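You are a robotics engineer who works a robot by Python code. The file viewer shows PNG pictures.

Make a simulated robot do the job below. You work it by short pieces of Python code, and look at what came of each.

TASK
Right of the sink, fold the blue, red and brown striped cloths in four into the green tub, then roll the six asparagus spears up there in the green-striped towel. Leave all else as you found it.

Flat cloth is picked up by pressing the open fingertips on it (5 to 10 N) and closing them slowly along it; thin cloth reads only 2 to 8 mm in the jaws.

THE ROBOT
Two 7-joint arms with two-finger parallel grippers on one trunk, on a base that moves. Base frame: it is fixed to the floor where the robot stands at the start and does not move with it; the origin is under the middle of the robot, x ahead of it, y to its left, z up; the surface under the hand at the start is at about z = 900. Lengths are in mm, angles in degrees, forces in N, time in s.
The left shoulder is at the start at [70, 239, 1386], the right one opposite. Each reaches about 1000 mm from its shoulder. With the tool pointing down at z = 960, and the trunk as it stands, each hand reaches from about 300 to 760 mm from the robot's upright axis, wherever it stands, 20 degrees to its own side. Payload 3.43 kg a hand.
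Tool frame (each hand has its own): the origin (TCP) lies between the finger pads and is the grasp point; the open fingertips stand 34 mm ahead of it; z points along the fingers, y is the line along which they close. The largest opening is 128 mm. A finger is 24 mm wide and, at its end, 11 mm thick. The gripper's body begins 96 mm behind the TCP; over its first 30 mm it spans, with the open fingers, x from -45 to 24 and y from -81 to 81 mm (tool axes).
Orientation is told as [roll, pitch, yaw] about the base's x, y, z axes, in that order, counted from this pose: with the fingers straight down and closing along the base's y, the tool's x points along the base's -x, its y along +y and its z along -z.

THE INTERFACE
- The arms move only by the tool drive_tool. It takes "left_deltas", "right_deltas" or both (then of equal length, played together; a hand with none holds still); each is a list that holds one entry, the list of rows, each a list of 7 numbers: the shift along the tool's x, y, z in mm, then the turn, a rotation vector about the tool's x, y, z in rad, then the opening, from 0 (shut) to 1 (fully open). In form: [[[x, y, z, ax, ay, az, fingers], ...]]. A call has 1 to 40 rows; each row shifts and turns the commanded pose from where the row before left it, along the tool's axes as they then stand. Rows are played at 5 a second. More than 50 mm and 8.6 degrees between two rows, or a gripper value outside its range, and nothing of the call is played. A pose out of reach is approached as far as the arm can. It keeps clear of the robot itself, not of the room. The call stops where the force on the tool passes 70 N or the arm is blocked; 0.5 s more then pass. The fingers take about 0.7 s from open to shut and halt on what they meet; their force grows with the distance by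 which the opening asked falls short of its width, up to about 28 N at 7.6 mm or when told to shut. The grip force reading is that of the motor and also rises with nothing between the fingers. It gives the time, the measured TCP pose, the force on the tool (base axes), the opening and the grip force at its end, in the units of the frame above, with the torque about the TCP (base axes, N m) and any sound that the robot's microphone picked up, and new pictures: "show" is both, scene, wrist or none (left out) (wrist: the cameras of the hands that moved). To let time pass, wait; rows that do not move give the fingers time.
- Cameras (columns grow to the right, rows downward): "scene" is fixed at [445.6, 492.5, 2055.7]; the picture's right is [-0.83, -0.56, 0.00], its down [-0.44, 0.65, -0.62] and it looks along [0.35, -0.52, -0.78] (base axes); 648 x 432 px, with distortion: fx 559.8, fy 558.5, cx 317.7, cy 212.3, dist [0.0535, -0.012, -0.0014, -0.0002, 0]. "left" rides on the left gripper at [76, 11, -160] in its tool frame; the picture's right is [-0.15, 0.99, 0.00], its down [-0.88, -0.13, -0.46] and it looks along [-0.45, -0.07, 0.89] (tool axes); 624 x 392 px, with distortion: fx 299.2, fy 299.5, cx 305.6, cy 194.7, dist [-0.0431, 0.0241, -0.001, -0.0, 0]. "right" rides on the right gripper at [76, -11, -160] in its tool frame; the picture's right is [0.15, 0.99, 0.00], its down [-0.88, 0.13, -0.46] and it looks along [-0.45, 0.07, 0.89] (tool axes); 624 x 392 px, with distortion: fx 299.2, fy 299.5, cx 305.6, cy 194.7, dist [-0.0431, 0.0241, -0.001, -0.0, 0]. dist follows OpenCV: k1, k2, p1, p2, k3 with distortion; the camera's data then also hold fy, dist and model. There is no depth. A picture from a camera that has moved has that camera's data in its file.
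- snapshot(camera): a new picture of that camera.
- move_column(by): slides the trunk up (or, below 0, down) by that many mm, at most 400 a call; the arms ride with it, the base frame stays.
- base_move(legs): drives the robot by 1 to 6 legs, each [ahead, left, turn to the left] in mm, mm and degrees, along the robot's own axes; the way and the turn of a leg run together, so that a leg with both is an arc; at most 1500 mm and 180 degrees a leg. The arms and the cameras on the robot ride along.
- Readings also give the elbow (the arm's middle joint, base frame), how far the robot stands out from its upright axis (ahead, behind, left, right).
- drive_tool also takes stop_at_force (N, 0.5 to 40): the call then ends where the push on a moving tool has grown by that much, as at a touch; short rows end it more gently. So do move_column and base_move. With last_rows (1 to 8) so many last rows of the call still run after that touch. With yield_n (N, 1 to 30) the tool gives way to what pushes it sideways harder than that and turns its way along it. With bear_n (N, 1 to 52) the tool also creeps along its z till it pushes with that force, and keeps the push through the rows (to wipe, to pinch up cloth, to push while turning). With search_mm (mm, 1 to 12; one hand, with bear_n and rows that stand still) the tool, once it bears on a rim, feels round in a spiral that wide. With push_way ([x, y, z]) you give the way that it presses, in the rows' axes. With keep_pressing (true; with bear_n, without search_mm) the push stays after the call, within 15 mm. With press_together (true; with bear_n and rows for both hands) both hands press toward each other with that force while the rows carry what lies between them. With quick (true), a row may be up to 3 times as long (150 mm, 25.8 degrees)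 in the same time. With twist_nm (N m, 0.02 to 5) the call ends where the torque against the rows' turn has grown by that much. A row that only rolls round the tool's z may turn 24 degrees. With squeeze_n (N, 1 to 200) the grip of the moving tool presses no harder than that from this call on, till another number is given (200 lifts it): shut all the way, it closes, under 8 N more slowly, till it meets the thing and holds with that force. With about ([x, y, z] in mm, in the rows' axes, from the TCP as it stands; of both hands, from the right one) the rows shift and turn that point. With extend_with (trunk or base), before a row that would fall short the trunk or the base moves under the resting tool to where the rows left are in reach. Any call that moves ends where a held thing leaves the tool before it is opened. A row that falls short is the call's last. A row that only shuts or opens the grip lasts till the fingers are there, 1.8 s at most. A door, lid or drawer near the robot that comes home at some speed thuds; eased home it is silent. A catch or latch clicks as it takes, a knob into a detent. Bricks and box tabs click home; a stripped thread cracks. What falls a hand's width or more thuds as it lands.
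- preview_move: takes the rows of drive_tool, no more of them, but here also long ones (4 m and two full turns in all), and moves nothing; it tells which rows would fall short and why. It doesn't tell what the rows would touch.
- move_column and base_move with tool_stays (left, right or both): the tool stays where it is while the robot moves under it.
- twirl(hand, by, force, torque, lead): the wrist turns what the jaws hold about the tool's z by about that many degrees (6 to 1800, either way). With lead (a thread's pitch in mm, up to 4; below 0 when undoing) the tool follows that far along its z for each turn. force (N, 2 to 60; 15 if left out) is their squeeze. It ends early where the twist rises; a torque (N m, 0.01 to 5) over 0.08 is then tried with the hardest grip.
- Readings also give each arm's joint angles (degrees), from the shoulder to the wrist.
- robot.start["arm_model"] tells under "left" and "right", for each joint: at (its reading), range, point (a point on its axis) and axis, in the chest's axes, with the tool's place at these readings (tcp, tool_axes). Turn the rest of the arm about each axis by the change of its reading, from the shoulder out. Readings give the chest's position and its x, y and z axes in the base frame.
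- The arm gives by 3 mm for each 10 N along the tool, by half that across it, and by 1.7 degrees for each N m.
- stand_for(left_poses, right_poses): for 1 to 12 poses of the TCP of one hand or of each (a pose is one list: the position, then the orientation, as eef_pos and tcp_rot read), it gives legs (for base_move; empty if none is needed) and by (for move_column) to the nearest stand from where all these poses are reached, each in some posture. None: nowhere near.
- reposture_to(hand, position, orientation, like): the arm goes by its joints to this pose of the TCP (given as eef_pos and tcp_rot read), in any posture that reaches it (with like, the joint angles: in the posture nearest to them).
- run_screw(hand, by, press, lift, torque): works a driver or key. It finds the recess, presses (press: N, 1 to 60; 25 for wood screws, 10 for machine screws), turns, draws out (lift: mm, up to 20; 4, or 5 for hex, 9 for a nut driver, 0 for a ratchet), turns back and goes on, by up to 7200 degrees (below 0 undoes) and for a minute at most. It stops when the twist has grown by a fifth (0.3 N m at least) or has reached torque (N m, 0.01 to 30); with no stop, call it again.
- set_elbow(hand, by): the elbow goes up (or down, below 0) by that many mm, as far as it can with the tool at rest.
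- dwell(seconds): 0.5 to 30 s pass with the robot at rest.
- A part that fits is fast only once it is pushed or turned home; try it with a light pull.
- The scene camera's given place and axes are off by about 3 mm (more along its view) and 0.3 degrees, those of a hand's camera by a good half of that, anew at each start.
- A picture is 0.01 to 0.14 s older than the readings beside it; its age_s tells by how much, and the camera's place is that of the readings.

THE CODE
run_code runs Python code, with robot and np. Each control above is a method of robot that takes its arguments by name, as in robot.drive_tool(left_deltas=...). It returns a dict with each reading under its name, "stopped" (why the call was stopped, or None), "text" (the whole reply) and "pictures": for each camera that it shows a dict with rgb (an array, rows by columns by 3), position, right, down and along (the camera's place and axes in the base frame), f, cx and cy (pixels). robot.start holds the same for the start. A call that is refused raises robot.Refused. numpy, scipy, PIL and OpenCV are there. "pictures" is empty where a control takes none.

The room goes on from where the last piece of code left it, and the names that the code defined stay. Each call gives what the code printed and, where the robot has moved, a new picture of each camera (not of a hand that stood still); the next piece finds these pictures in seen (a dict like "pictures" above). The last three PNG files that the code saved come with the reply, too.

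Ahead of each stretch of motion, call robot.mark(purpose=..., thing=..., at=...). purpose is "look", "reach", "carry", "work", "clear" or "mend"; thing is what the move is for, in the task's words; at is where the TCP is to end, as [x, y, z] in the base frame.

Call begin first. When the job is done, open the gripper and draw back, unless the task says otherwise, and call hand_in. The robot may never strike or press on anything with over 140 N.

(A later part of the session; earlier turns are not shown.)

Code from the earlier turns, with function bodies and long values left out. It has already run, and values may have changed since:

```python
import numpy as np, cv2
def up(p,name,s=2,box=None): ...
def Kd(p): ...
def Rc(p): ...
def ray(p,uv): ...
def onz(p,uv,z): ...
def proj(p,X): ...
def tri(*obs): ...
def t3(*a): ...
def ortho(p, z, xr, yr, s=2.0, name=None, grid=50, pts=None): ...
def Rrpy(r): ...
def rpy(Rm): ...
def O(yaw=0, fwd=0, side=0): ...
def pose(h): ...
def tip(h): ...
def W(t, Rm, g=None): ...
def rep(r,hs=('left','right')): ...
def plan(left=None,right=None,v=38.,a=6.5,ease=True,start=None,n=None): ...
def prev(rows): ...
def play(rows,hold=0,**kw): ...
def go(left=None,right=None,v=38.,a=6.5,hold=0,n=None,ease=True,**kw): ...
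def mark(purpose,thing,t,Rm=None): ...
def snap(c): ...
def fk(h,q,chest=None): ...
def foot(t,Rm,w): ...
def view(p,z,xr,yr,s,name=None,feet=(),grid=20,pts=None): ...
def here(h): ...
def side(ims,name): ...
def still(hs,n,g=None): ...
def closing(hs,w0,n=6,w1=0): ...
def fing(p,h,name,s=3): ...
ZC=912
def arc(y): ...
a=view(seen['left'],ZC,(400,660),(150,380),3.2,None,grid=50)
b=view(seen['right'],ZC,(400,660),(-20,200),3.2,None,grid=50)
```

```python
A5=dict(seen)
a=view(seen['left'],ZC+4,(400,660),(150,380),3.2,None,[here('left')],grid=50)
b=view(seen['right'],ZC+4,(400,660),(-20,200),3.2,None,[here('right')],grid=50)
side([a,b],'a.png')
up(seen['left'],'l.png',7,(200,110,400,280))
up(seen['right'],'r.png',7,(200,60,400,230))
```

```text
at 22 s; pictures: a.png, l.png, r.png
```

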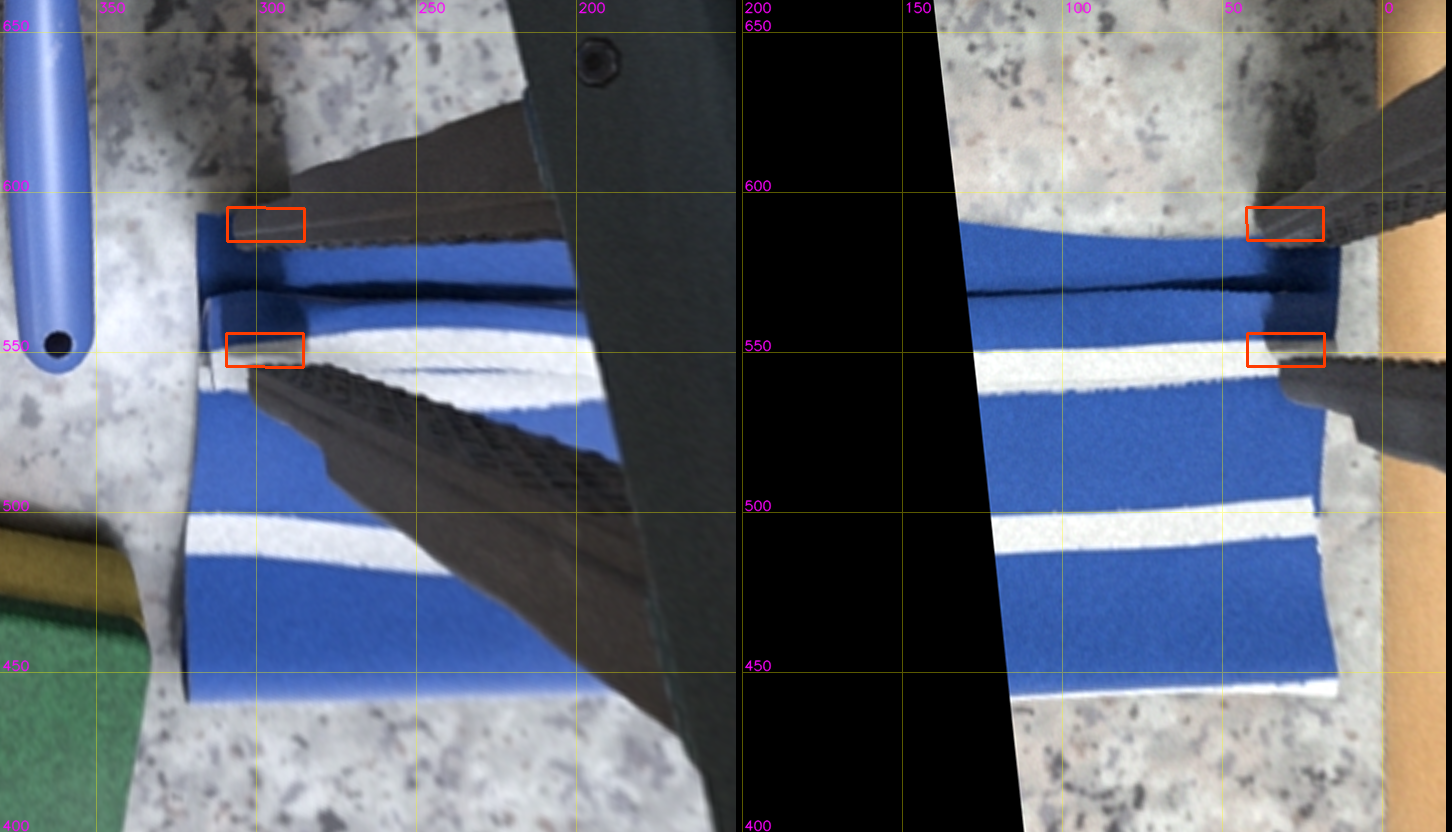

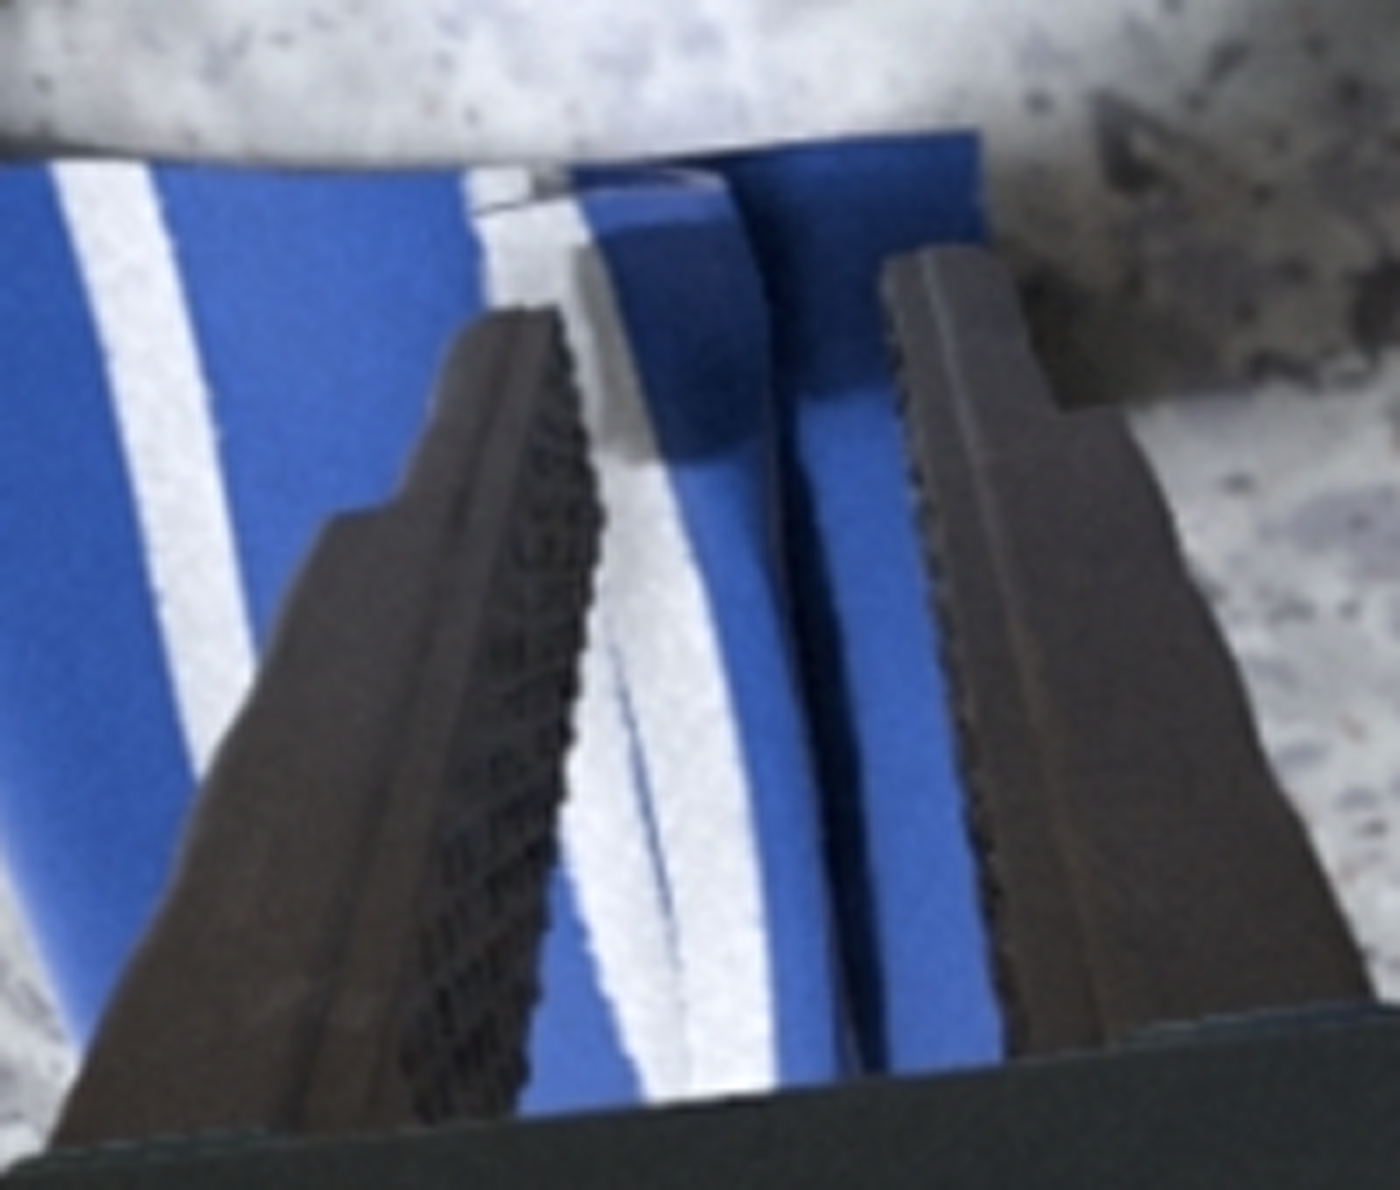

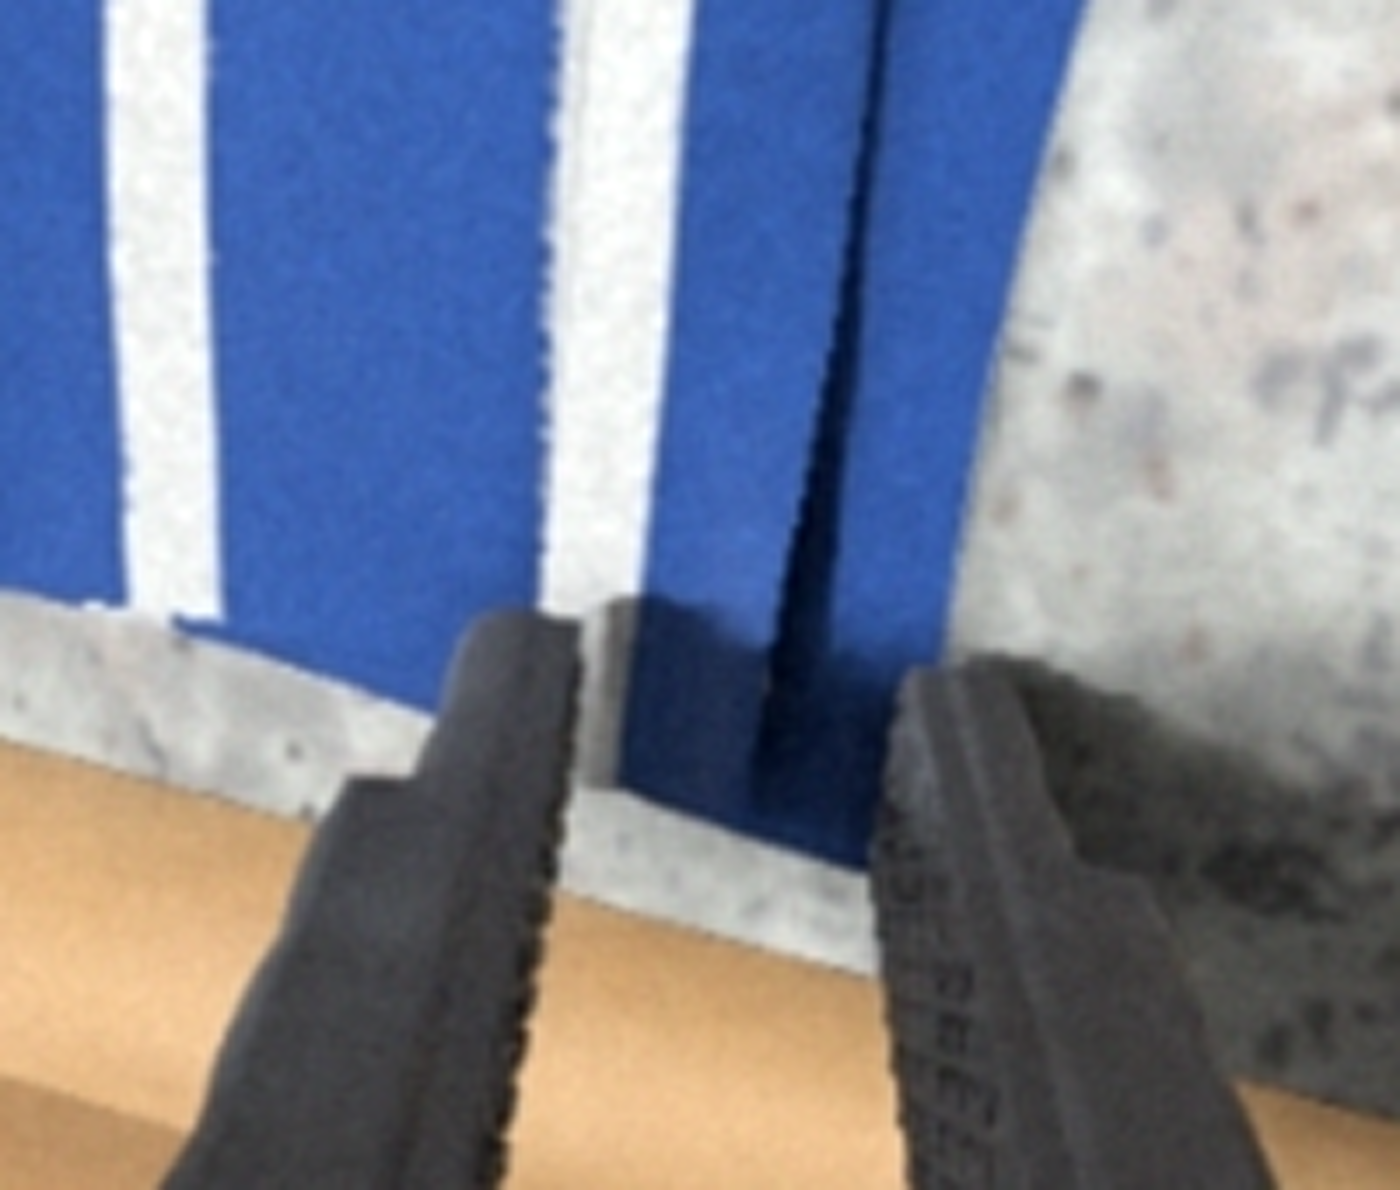

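```python
mark('mend','blue striped cloth',(615,297,920))
r=go([W((560,297,926),O(-90,-4),30),W((558,297,920.3),O(-90),30)],[W((561,30,926),O(-90,-4),30),W((559,30,920.3),O(-90),30)],v=[15,5])
r=go([W((590,297,920.3),O(-90),30)],[W((591,30,920.3),O(-90),30)],v=6)
```

```text
t 23.7 stopped: None
  left tip [558.1 296.  920. ] rpy [0.0, -0.2, -89.8] F [0.5, 0.1, 0.5] w 30.2 gf 0.1 q [80, 49, -108, 105, 77, -68, -31] elb [367.0, 544.0, 1327.0]
  right tip [559.   29.8 920.4] rpy [0.2, -0.1, -90.2] F [0.3, 0.5, 0.0] w 30.4 gf 0.1 q [92, 4, -125, 91, -89, 56, -4] elb [500.0, -246.0, 1383.0]
  | left joints allow a turn about the tool's z of: [140.0, -210.0]
  | right joints allow a turn about the tool's z of: [180.0, -160.0]
t 25.4 stopped: None
  left tip [590.1 297.4 920.4] rpy [0.0, -0.2, -89.8] F [-0.1, 0.1, 0.0] w 30.2 gf 0.1 q [80, 47, -106, 99, 79, -68, -35] elb [379.0, 531.0, 1325.0]
  right tip [591.5  30.  919.8] rpy [0.0, -0.2, -90.2] F [-0.3, -0.1, 0.0] w 30.4 gf 0.1 q [91, 4, -123, 85, -86, 57, -11] elb [498.9, -243.0, 1374.0]
  | left joints allow a turn about the tool's z of: [130.0, -210.0]
  | right joints allow a turn about the tool's z of: [190.0, -160.0]
at 25 s; pictures: scene, right, left
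```

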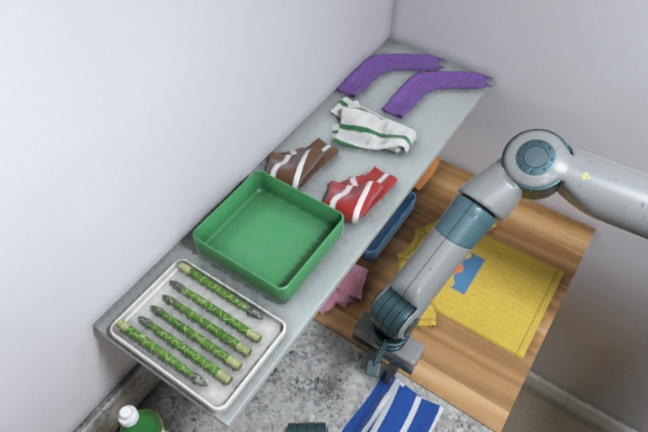

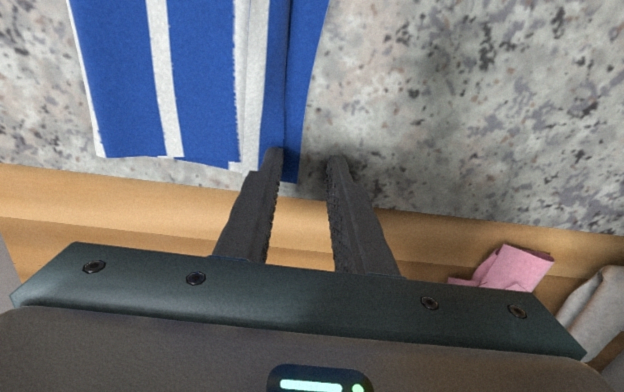

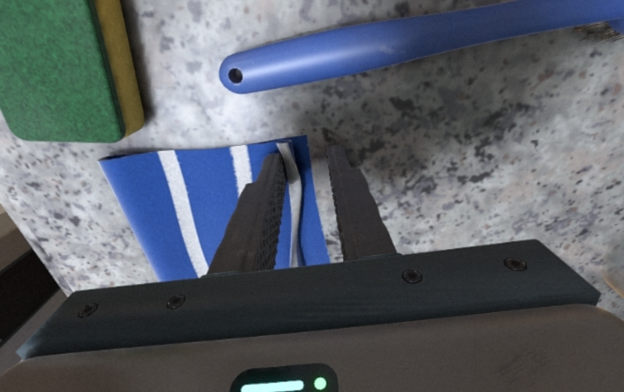

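```python
A6=dict(seen)
a=view(seen['left'],ZC+4,(420,660),(150,380),3.2,None,[here('left')],grid=50)
b=view(seen['right'],ZC+4,(420,660),(-20,200),3.2,None,[here('right')],grid=50)
side([a,b],'a.png')
up(seen['left'],'l.png',6,(200,110,400,280))
up(seen['right'],'r.png',6,(180,30,380,200))
```

```text
at 25 s; pictures: a.png, l.png, r.png
```

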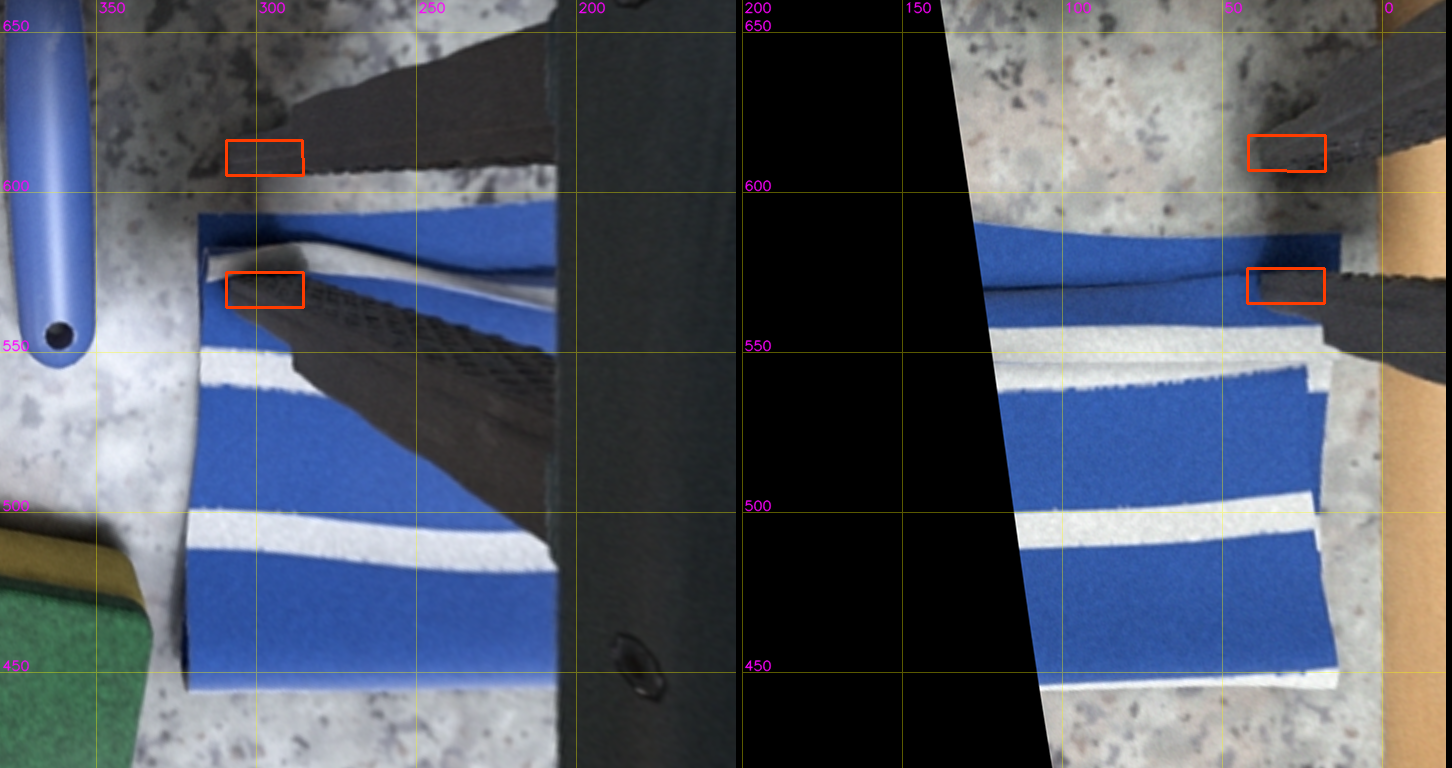

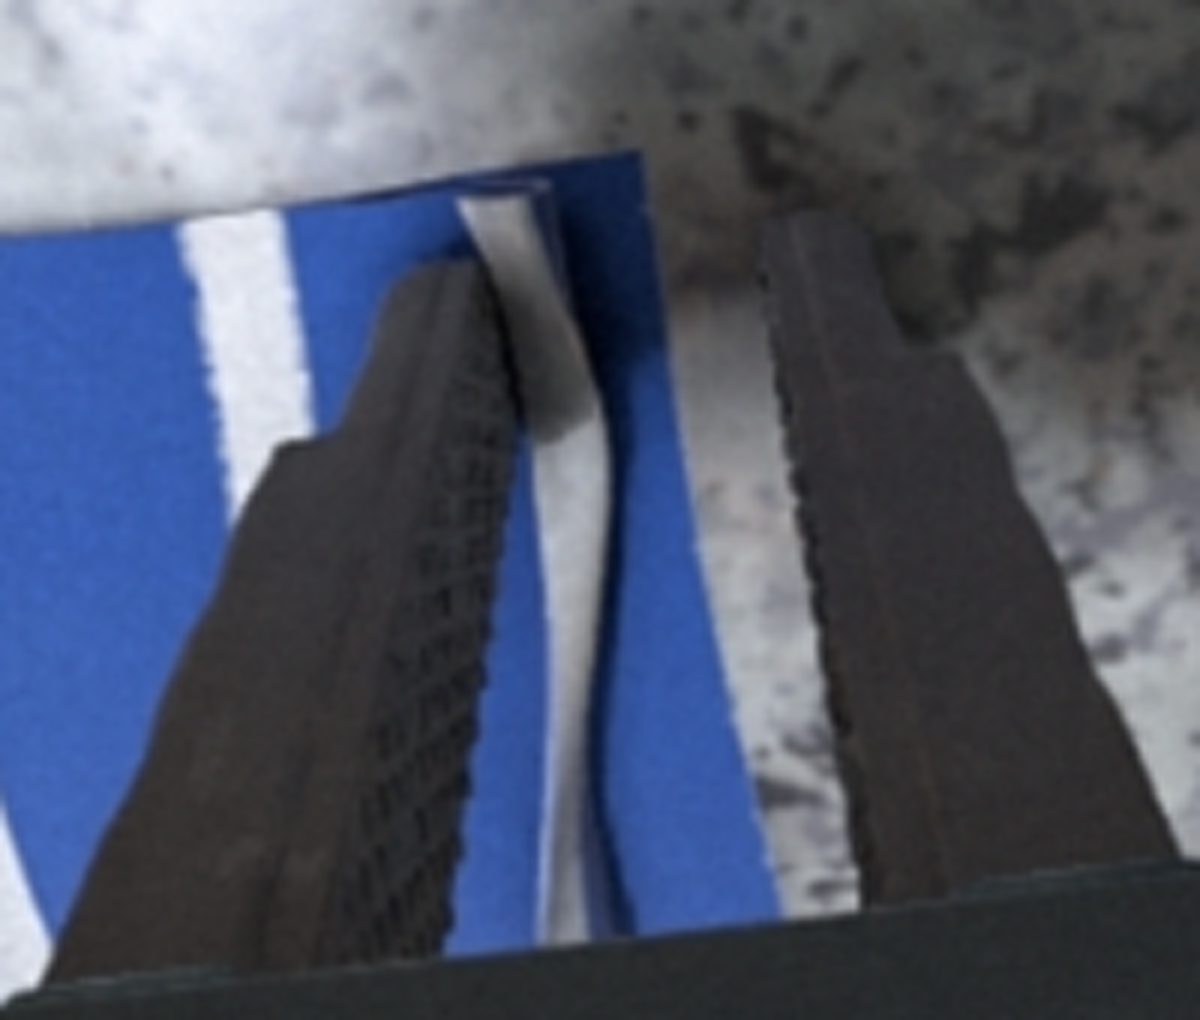

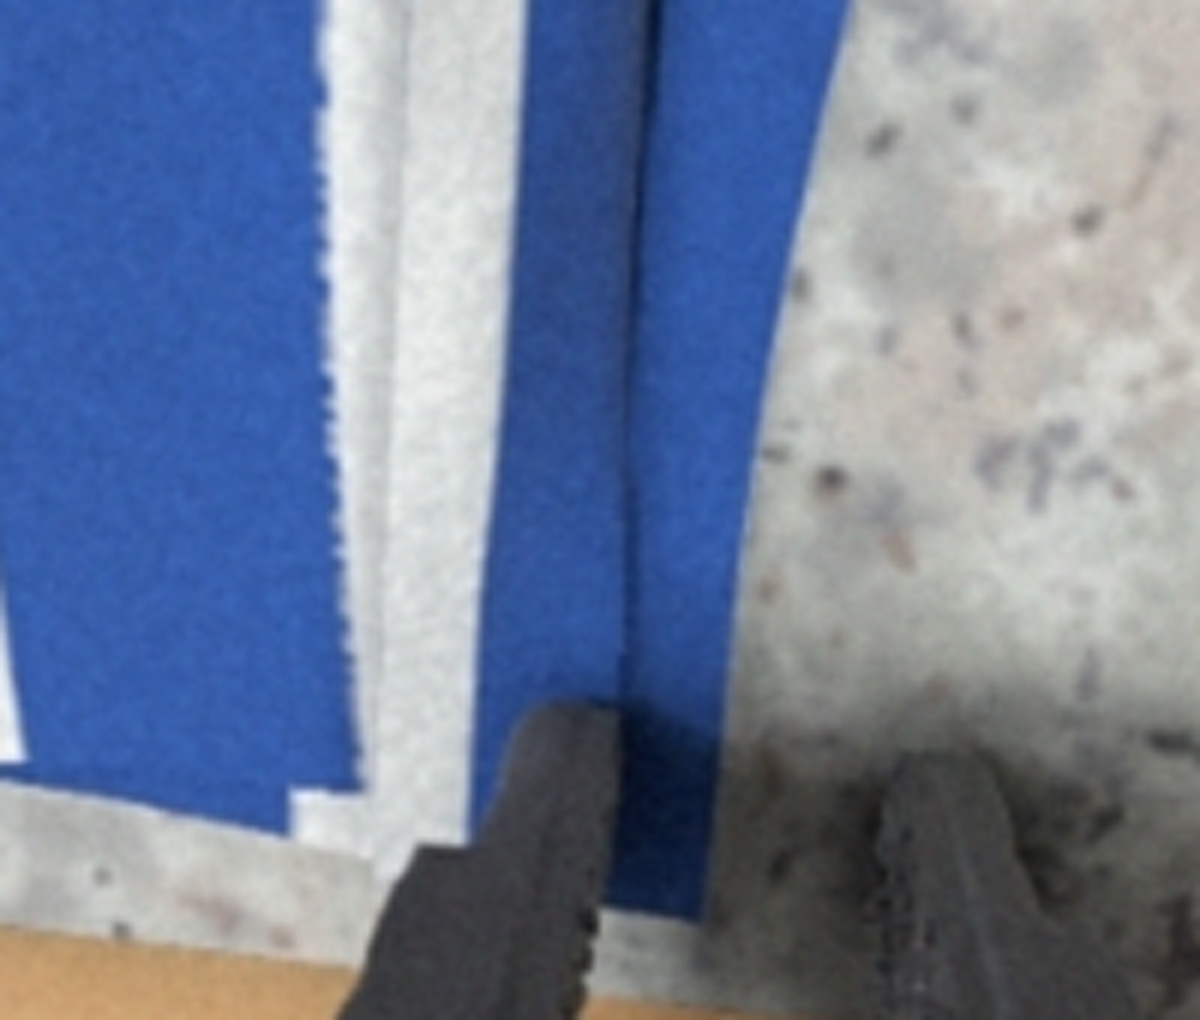

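```python
r=go([W((600,297,920.3),O(-90),30),W((610,297,920.3),O(-90),30),W((616,297,920.3),O(-90),30)],
     [W((580,31,925),O(-90),30),W((561,31,924),O(-90),30),W((559,31,918),O(-90),30)],v=[12,14,5])
r=go(None,[W((600,31,918),O(-90),30)],v=6)
```

```text
t 27.0 stopped: None
  left tip [615.6 297.1 920.3] rpy [-0.1, 0.2, -90.3] F [-0.1, -0.2, 0.2] w 30.2 gf 0.3 q [81, 44, -107, 93, 82, -68, -39] elb [393.0, 517.0, 1327.0]
  right tip [558.9  30.6 919.1] rpy [-0.2, 0.2, -89.7] F [0.6, -0.2, -0.2] w 30.4 gf 0.1 q [92, 4, -125, 91, -88, 55, -5] elb [500.0, -246.0, 1383.0]
  | left joints allow a turn about the tool's z of: [130.0, -210.0]
  | right joints allow a turn about the tool's z of: [180.0, -160.0]
t 29.2 stopped: None
  right tip [599.9  31.3 918.2] rpy [0.1, -0.1, -90.2] F [-0.1, -0.3, -0.1] w 30.4 gf 0.1 q [90, 4, -123, 83, -85, 57, -12] elb [499.0, -240.0, 1372.0]
  | right joints allow a turn about the tool's z of: [190.0, -150.0]
at 29 s; pictures: scene, right, left
```

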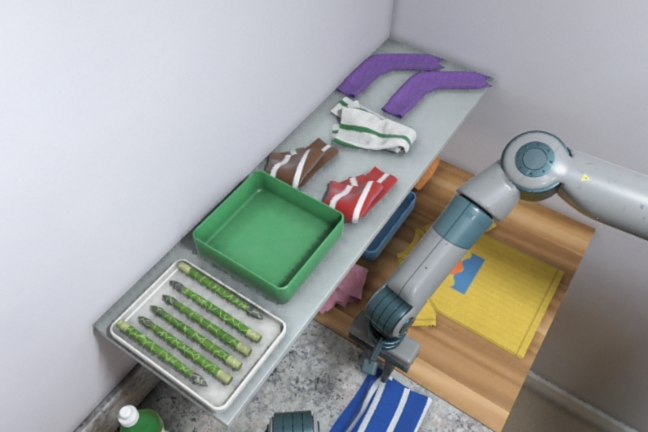

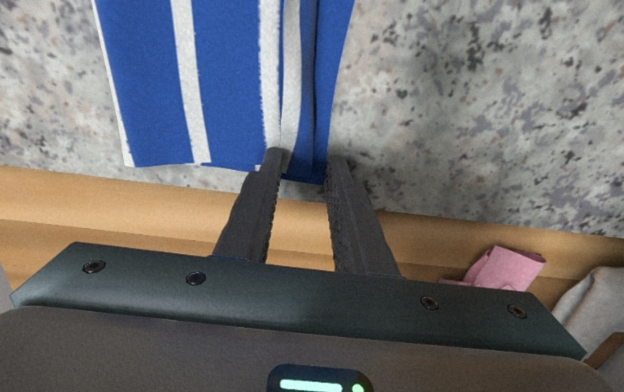

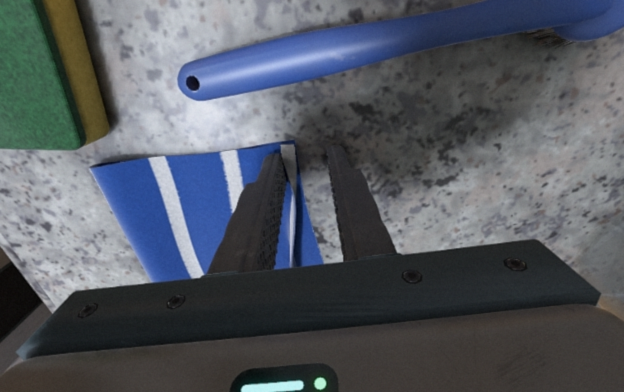

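```python
A7=dict(seen)
a=view(seen['left'],ZC+4,(420,660),(150,380),3.2,None,[here('left')],grid=50)
b=view(seen['right'],ZC+4,(420,660),(-20,200),3.2,None,[here('right')],grid=50)
side([a,b],'a.png')
up(seen['left'],'l.png',6,(200,110,400,280))
up(seen['right'],'r.png',6,(180,30,380,200))
```

```text
at 29 s; pictures: a.png, l.png, r.png
```

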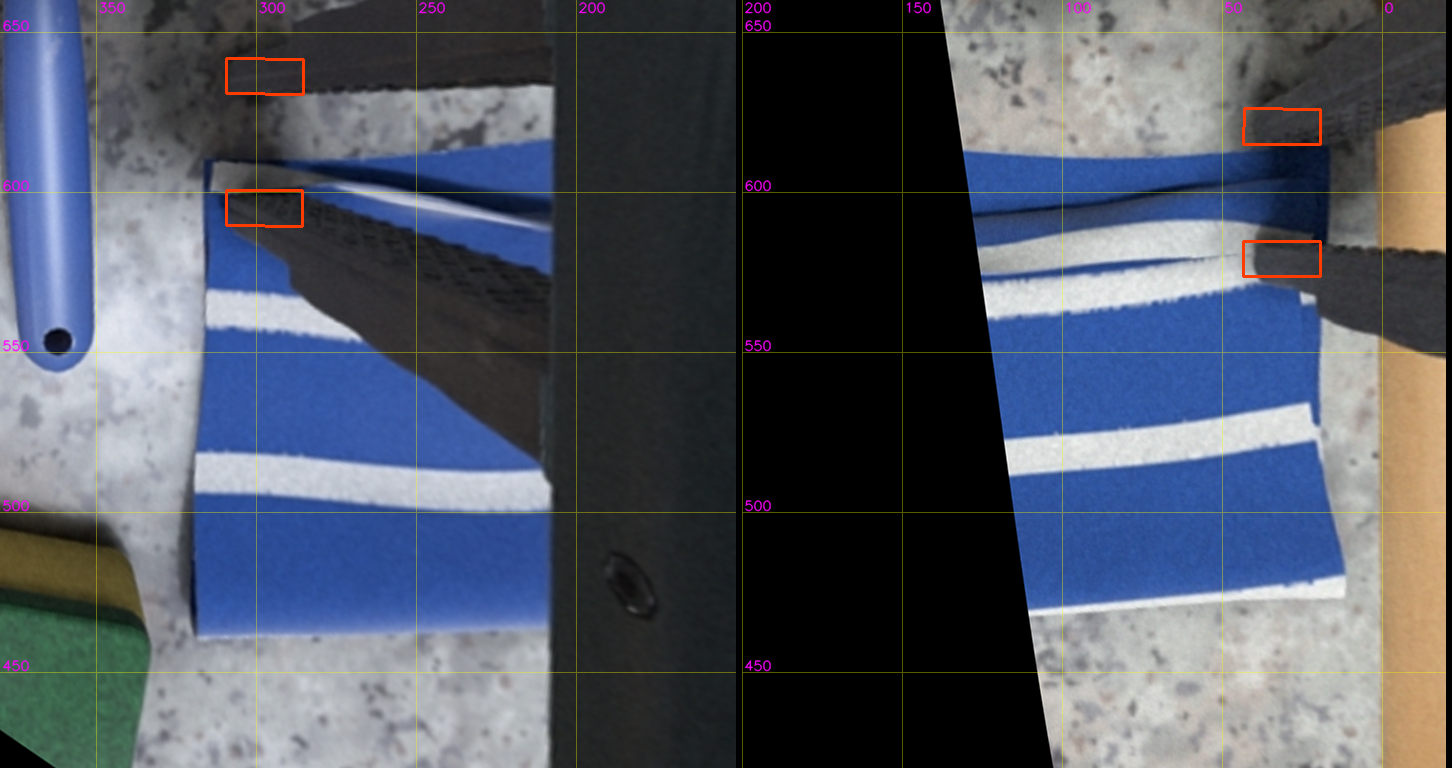

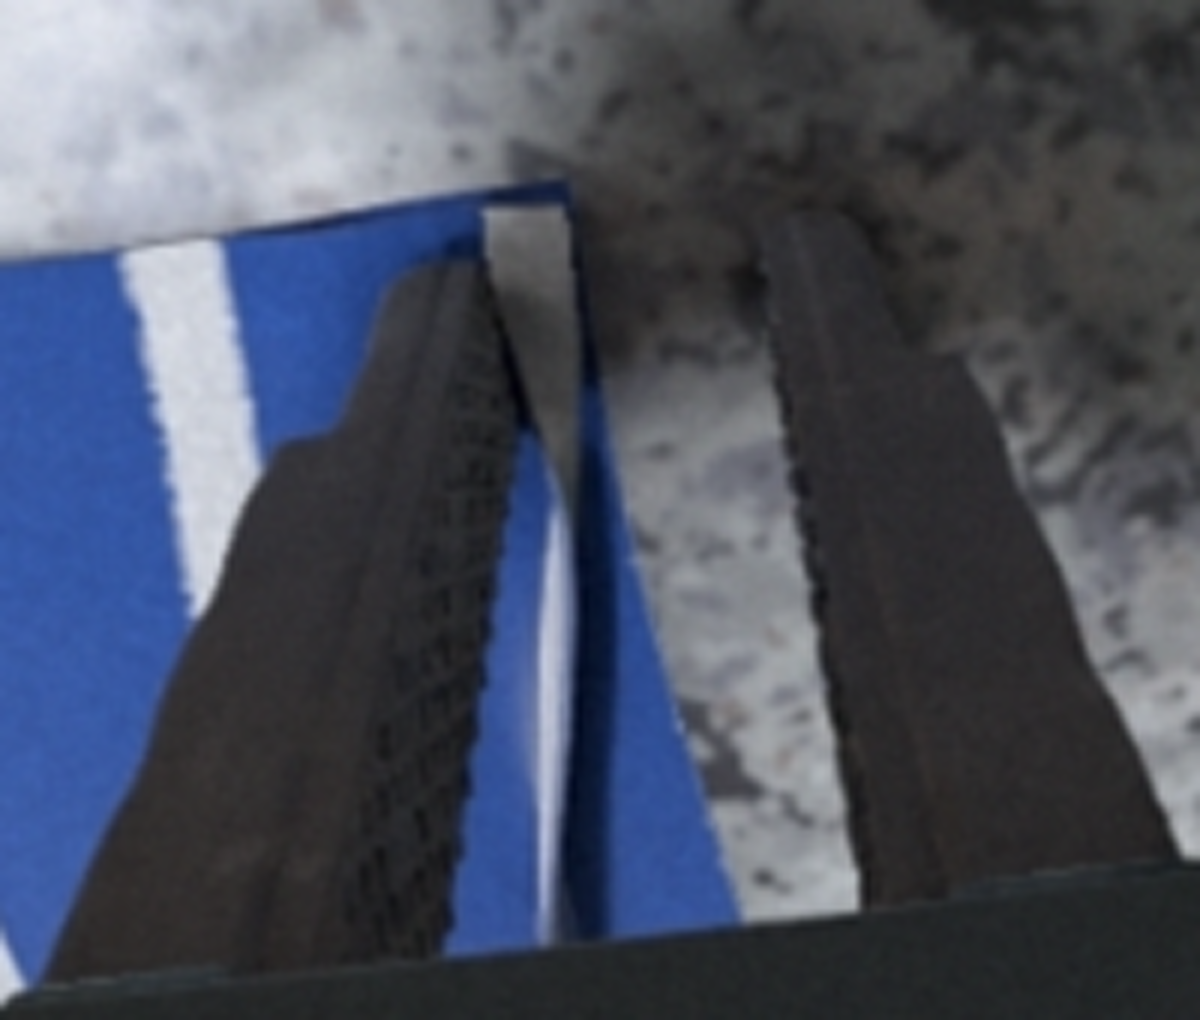

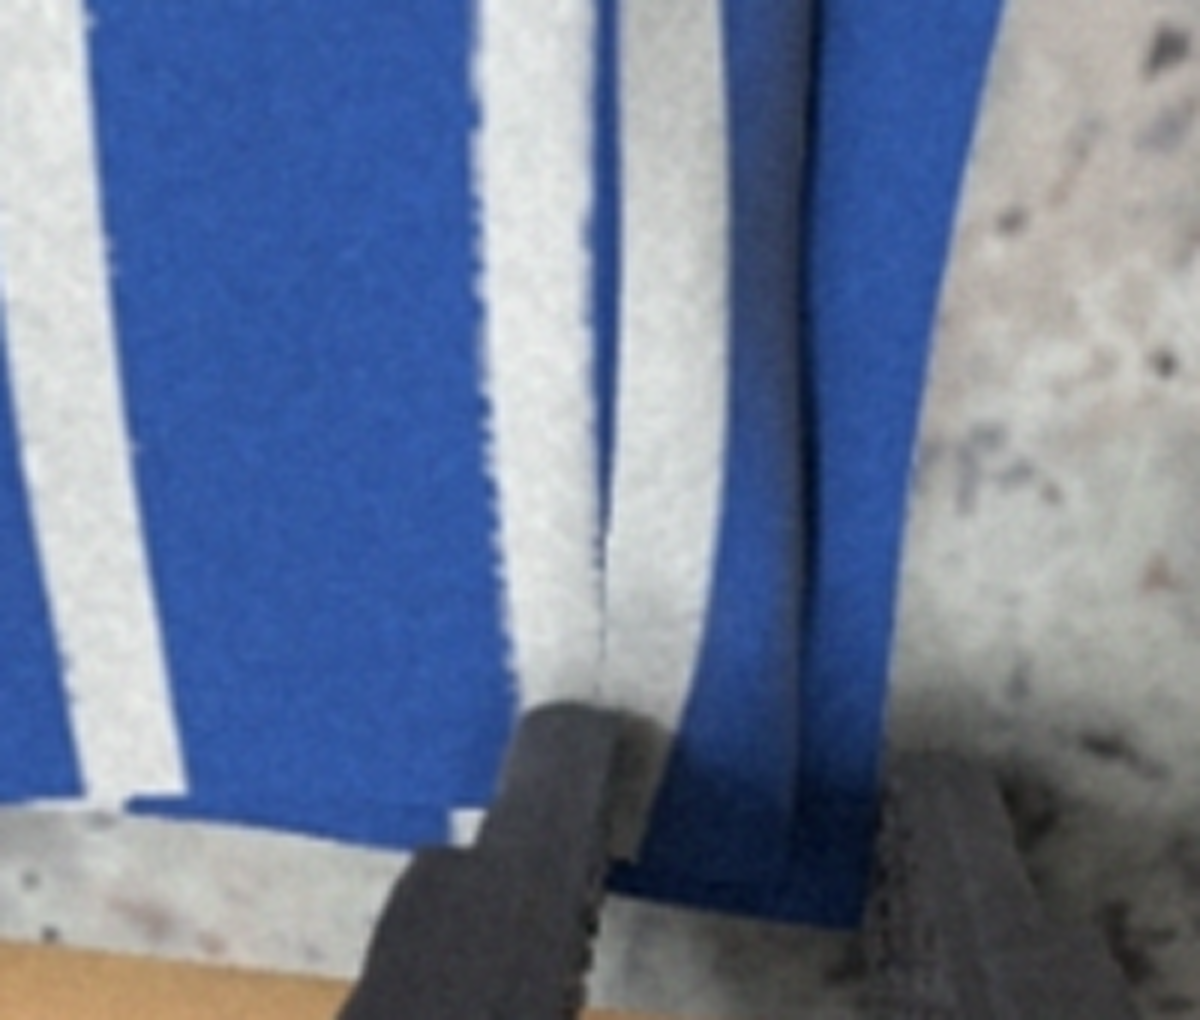

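```python
r=go([W((617,297,922),O(-90),30),W((624,297,925),O(-90),30),W((638,297,924),O(-90),30)],
     [W((605,31,924),O(-90),30),W((617,31,928),O(-90),30),W((636,31,926),O(-90),30)],v=7)
A8=dict(seen)
```

```text
t 31.1 stopped: None
  left tip [638.3 297.3 924.3] rpy [-0.1, 0.2, -90.3] F [0.2, -0.3, -0.1] w 30.2 gf 0.2 q [81, 42, -106, 89, 83, -68, -42] elb [402.0, 506.0, 1327.0]
  right tip [635.2  30.9 925.2] rpy [-0.1, -0.1, -89.7] F [-0.5, -0.2, 0.0] w 30.4 gf 0.2 q [90, 3, -121, 75, -82, 60, -20] elb [499.0, -234.0, 1365.0]
  | left joints allow a turn about the tool's z of: [130.0, -210.0]
  | right joints allow a turn about the tool's z of: [200.0, -150.0]
at 31 s; pictures: scene, right, left
```

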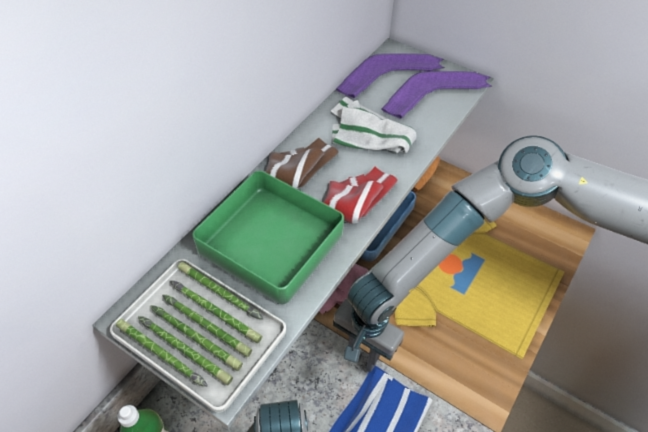

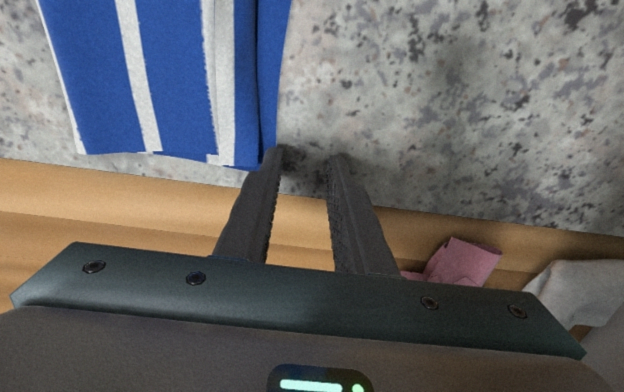

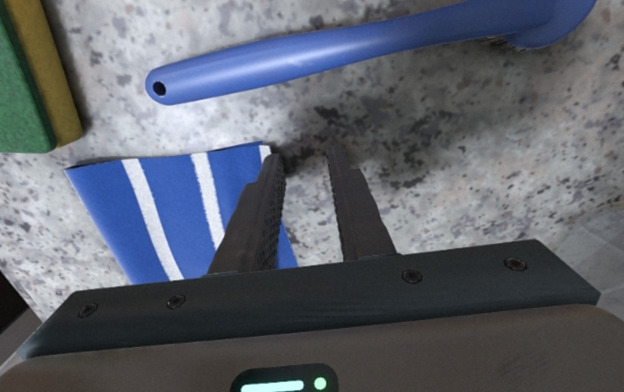

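```python
A8=dict(seen)
a=view(seen['left'],ZC+2,(420,660),(150,380),2.6,None,[here('left')],grid=50)
b=view(seen['right'],ZC+2,(420,660),(-20,200),2.6,None,[here('right')],grid=50)
c=view(seen['scene'],ZC+2,(420,660),(-20,220),2.6,None,grid=50)
side([a,b,c],'a.png')
up(seen['scene'],'s.png',8,(320,350,450,432))
```

```text
at 31 s; pictures: a.png, s.png
```

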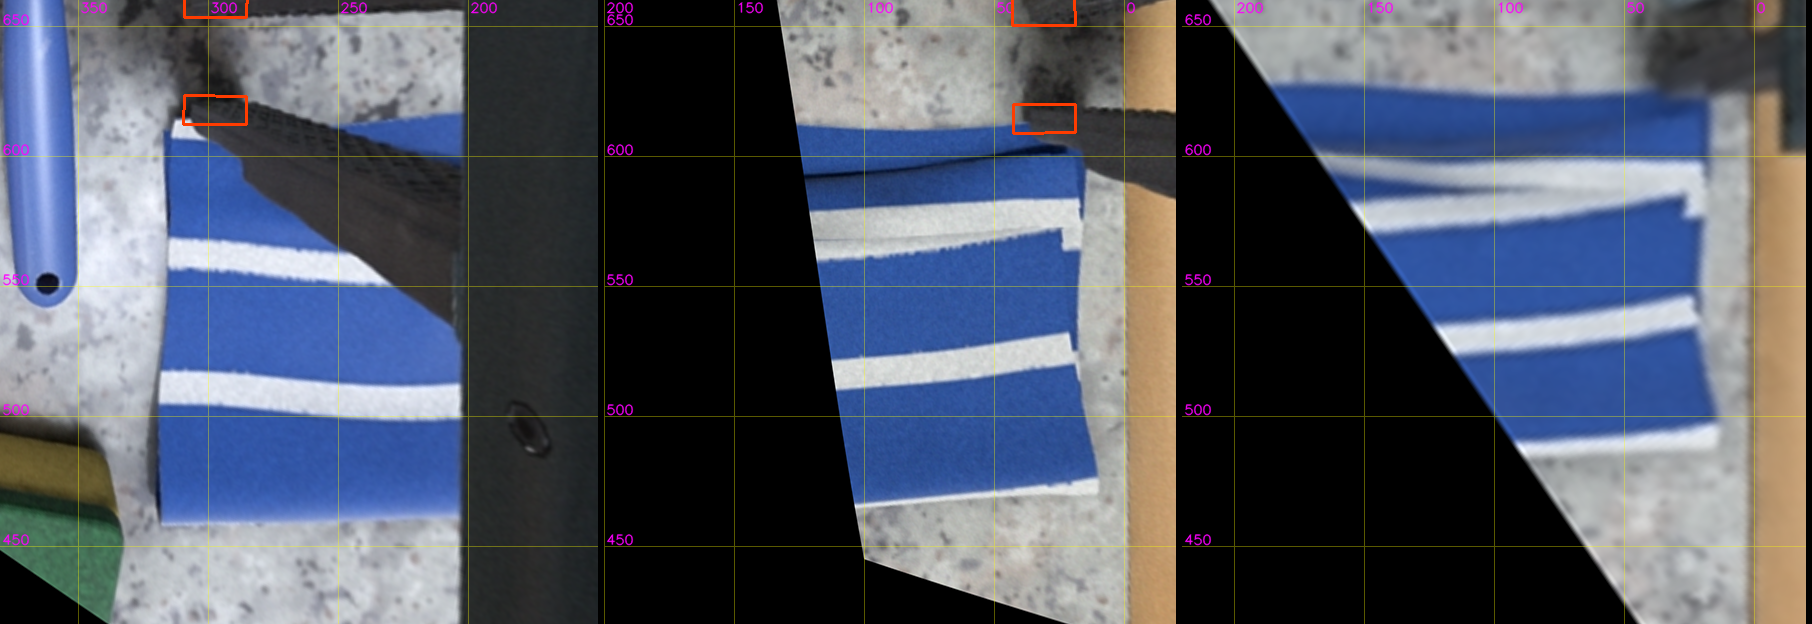

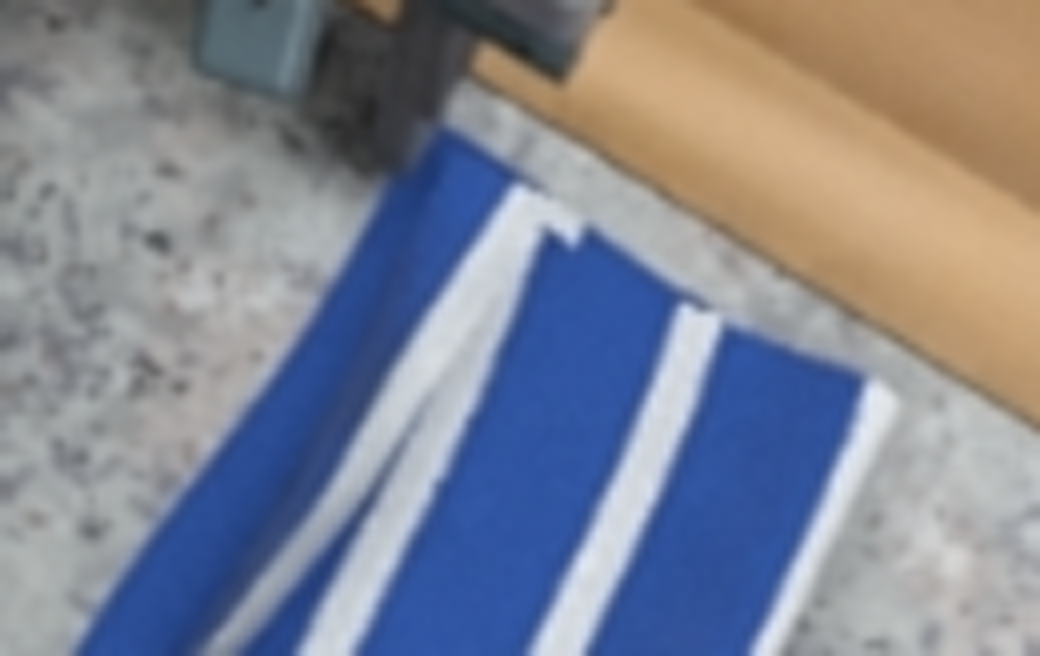

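```python
mark('mend','blue striped cloth',(598,218,925))
r=go([W((615,296,940),O(-90,0,-5),30),W((570,293,938),O(-90,0,-15),30),W((560,292,923),O(-90,0,-15),30)],
     [W((625,70,955),O(-90,0,5),15),W((603,200,955),O(-90,0,20),0),W((601,232,935),O(-90,0,20),0)],v=[20,30,12])
r=play(still(('left',),4),bear_n=4)
```

```text
t 34.2 stopped: None
  left tip [560.2 290.7 922.6] rpy [0.3, -15.0, -89.7] F [0.8, 0.6, -0.9] w 30.2 gf 0.0 q [77, 56, -103, 102, 88, -57, -45] elb [329.0, 575.0, 1318.0]
  right tip [602.1 232.1 935.6] rpy [0.2, 19.9, -90.1] F [0.2, -1.1, 0.1] w 0.0 gf 21.9 q [83, -7, -113, 67, -82, 48, -18] elb [486.0, -155.0, 1323.0]
  | left joints allow a turn about the tool's z of: [120.0, -210.0]
  | right joints allow a turn about the tool's z of: [210.0, -150.0]
t 35.2 stopped: None
  left tip [560.  290.  920.1] rpy [0.3, -14.9, -89.7] F [-0.2, 1.7, 5.4] w 30.2 gf 0.0 q [76, 55, -103, 102, 87, -57, -45] elb [330.0, 574.0, 1316.0]
  | left_mean force: [0.52, 0.77, 1.35]
  | right_mean force: [0.51, -1.13, 0.26]
  | left joints allow a turn about the tool's z of: [120.0, -210.0]
at 35 s; pictures: scene, right, left
```

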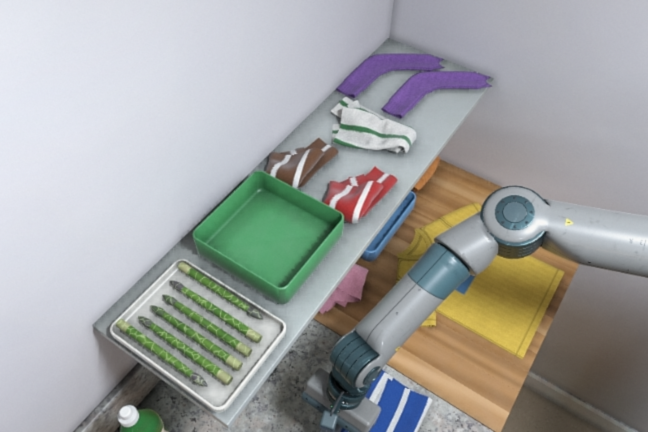

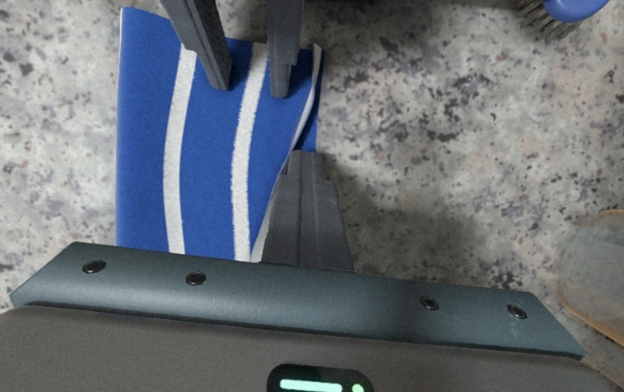

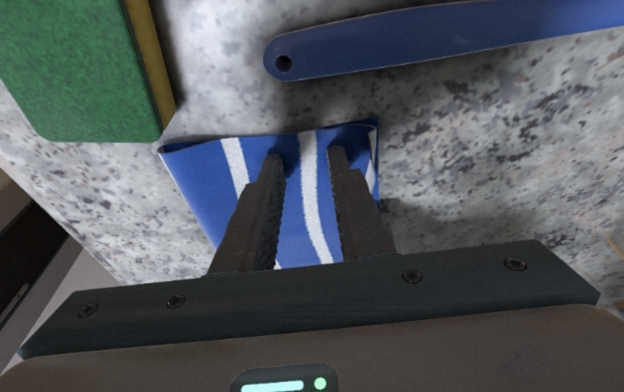

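```python
A9=dict(seen)
up(seen['left'],'l.png',6,(250,90,450,280))
up(seen['right'],'r.png',5,(180,20,400,280))
def onplane(p,uv,n,d):
    o,v=ray(p,uv);n=np.array(n,float);return o+v*(d-o@n)/(v@n)
print(proj(seen['right'],[[600,y,z] for y in (290,260,230) for z in (916,930)]).round())
```

```text
[[312.  84.]
 [313.  79.]
 [306. 125.]
 [308. 123.]
 [301. 165.]
 [302. 166.]]
at 35 s; pictures: l.png, r.png
```

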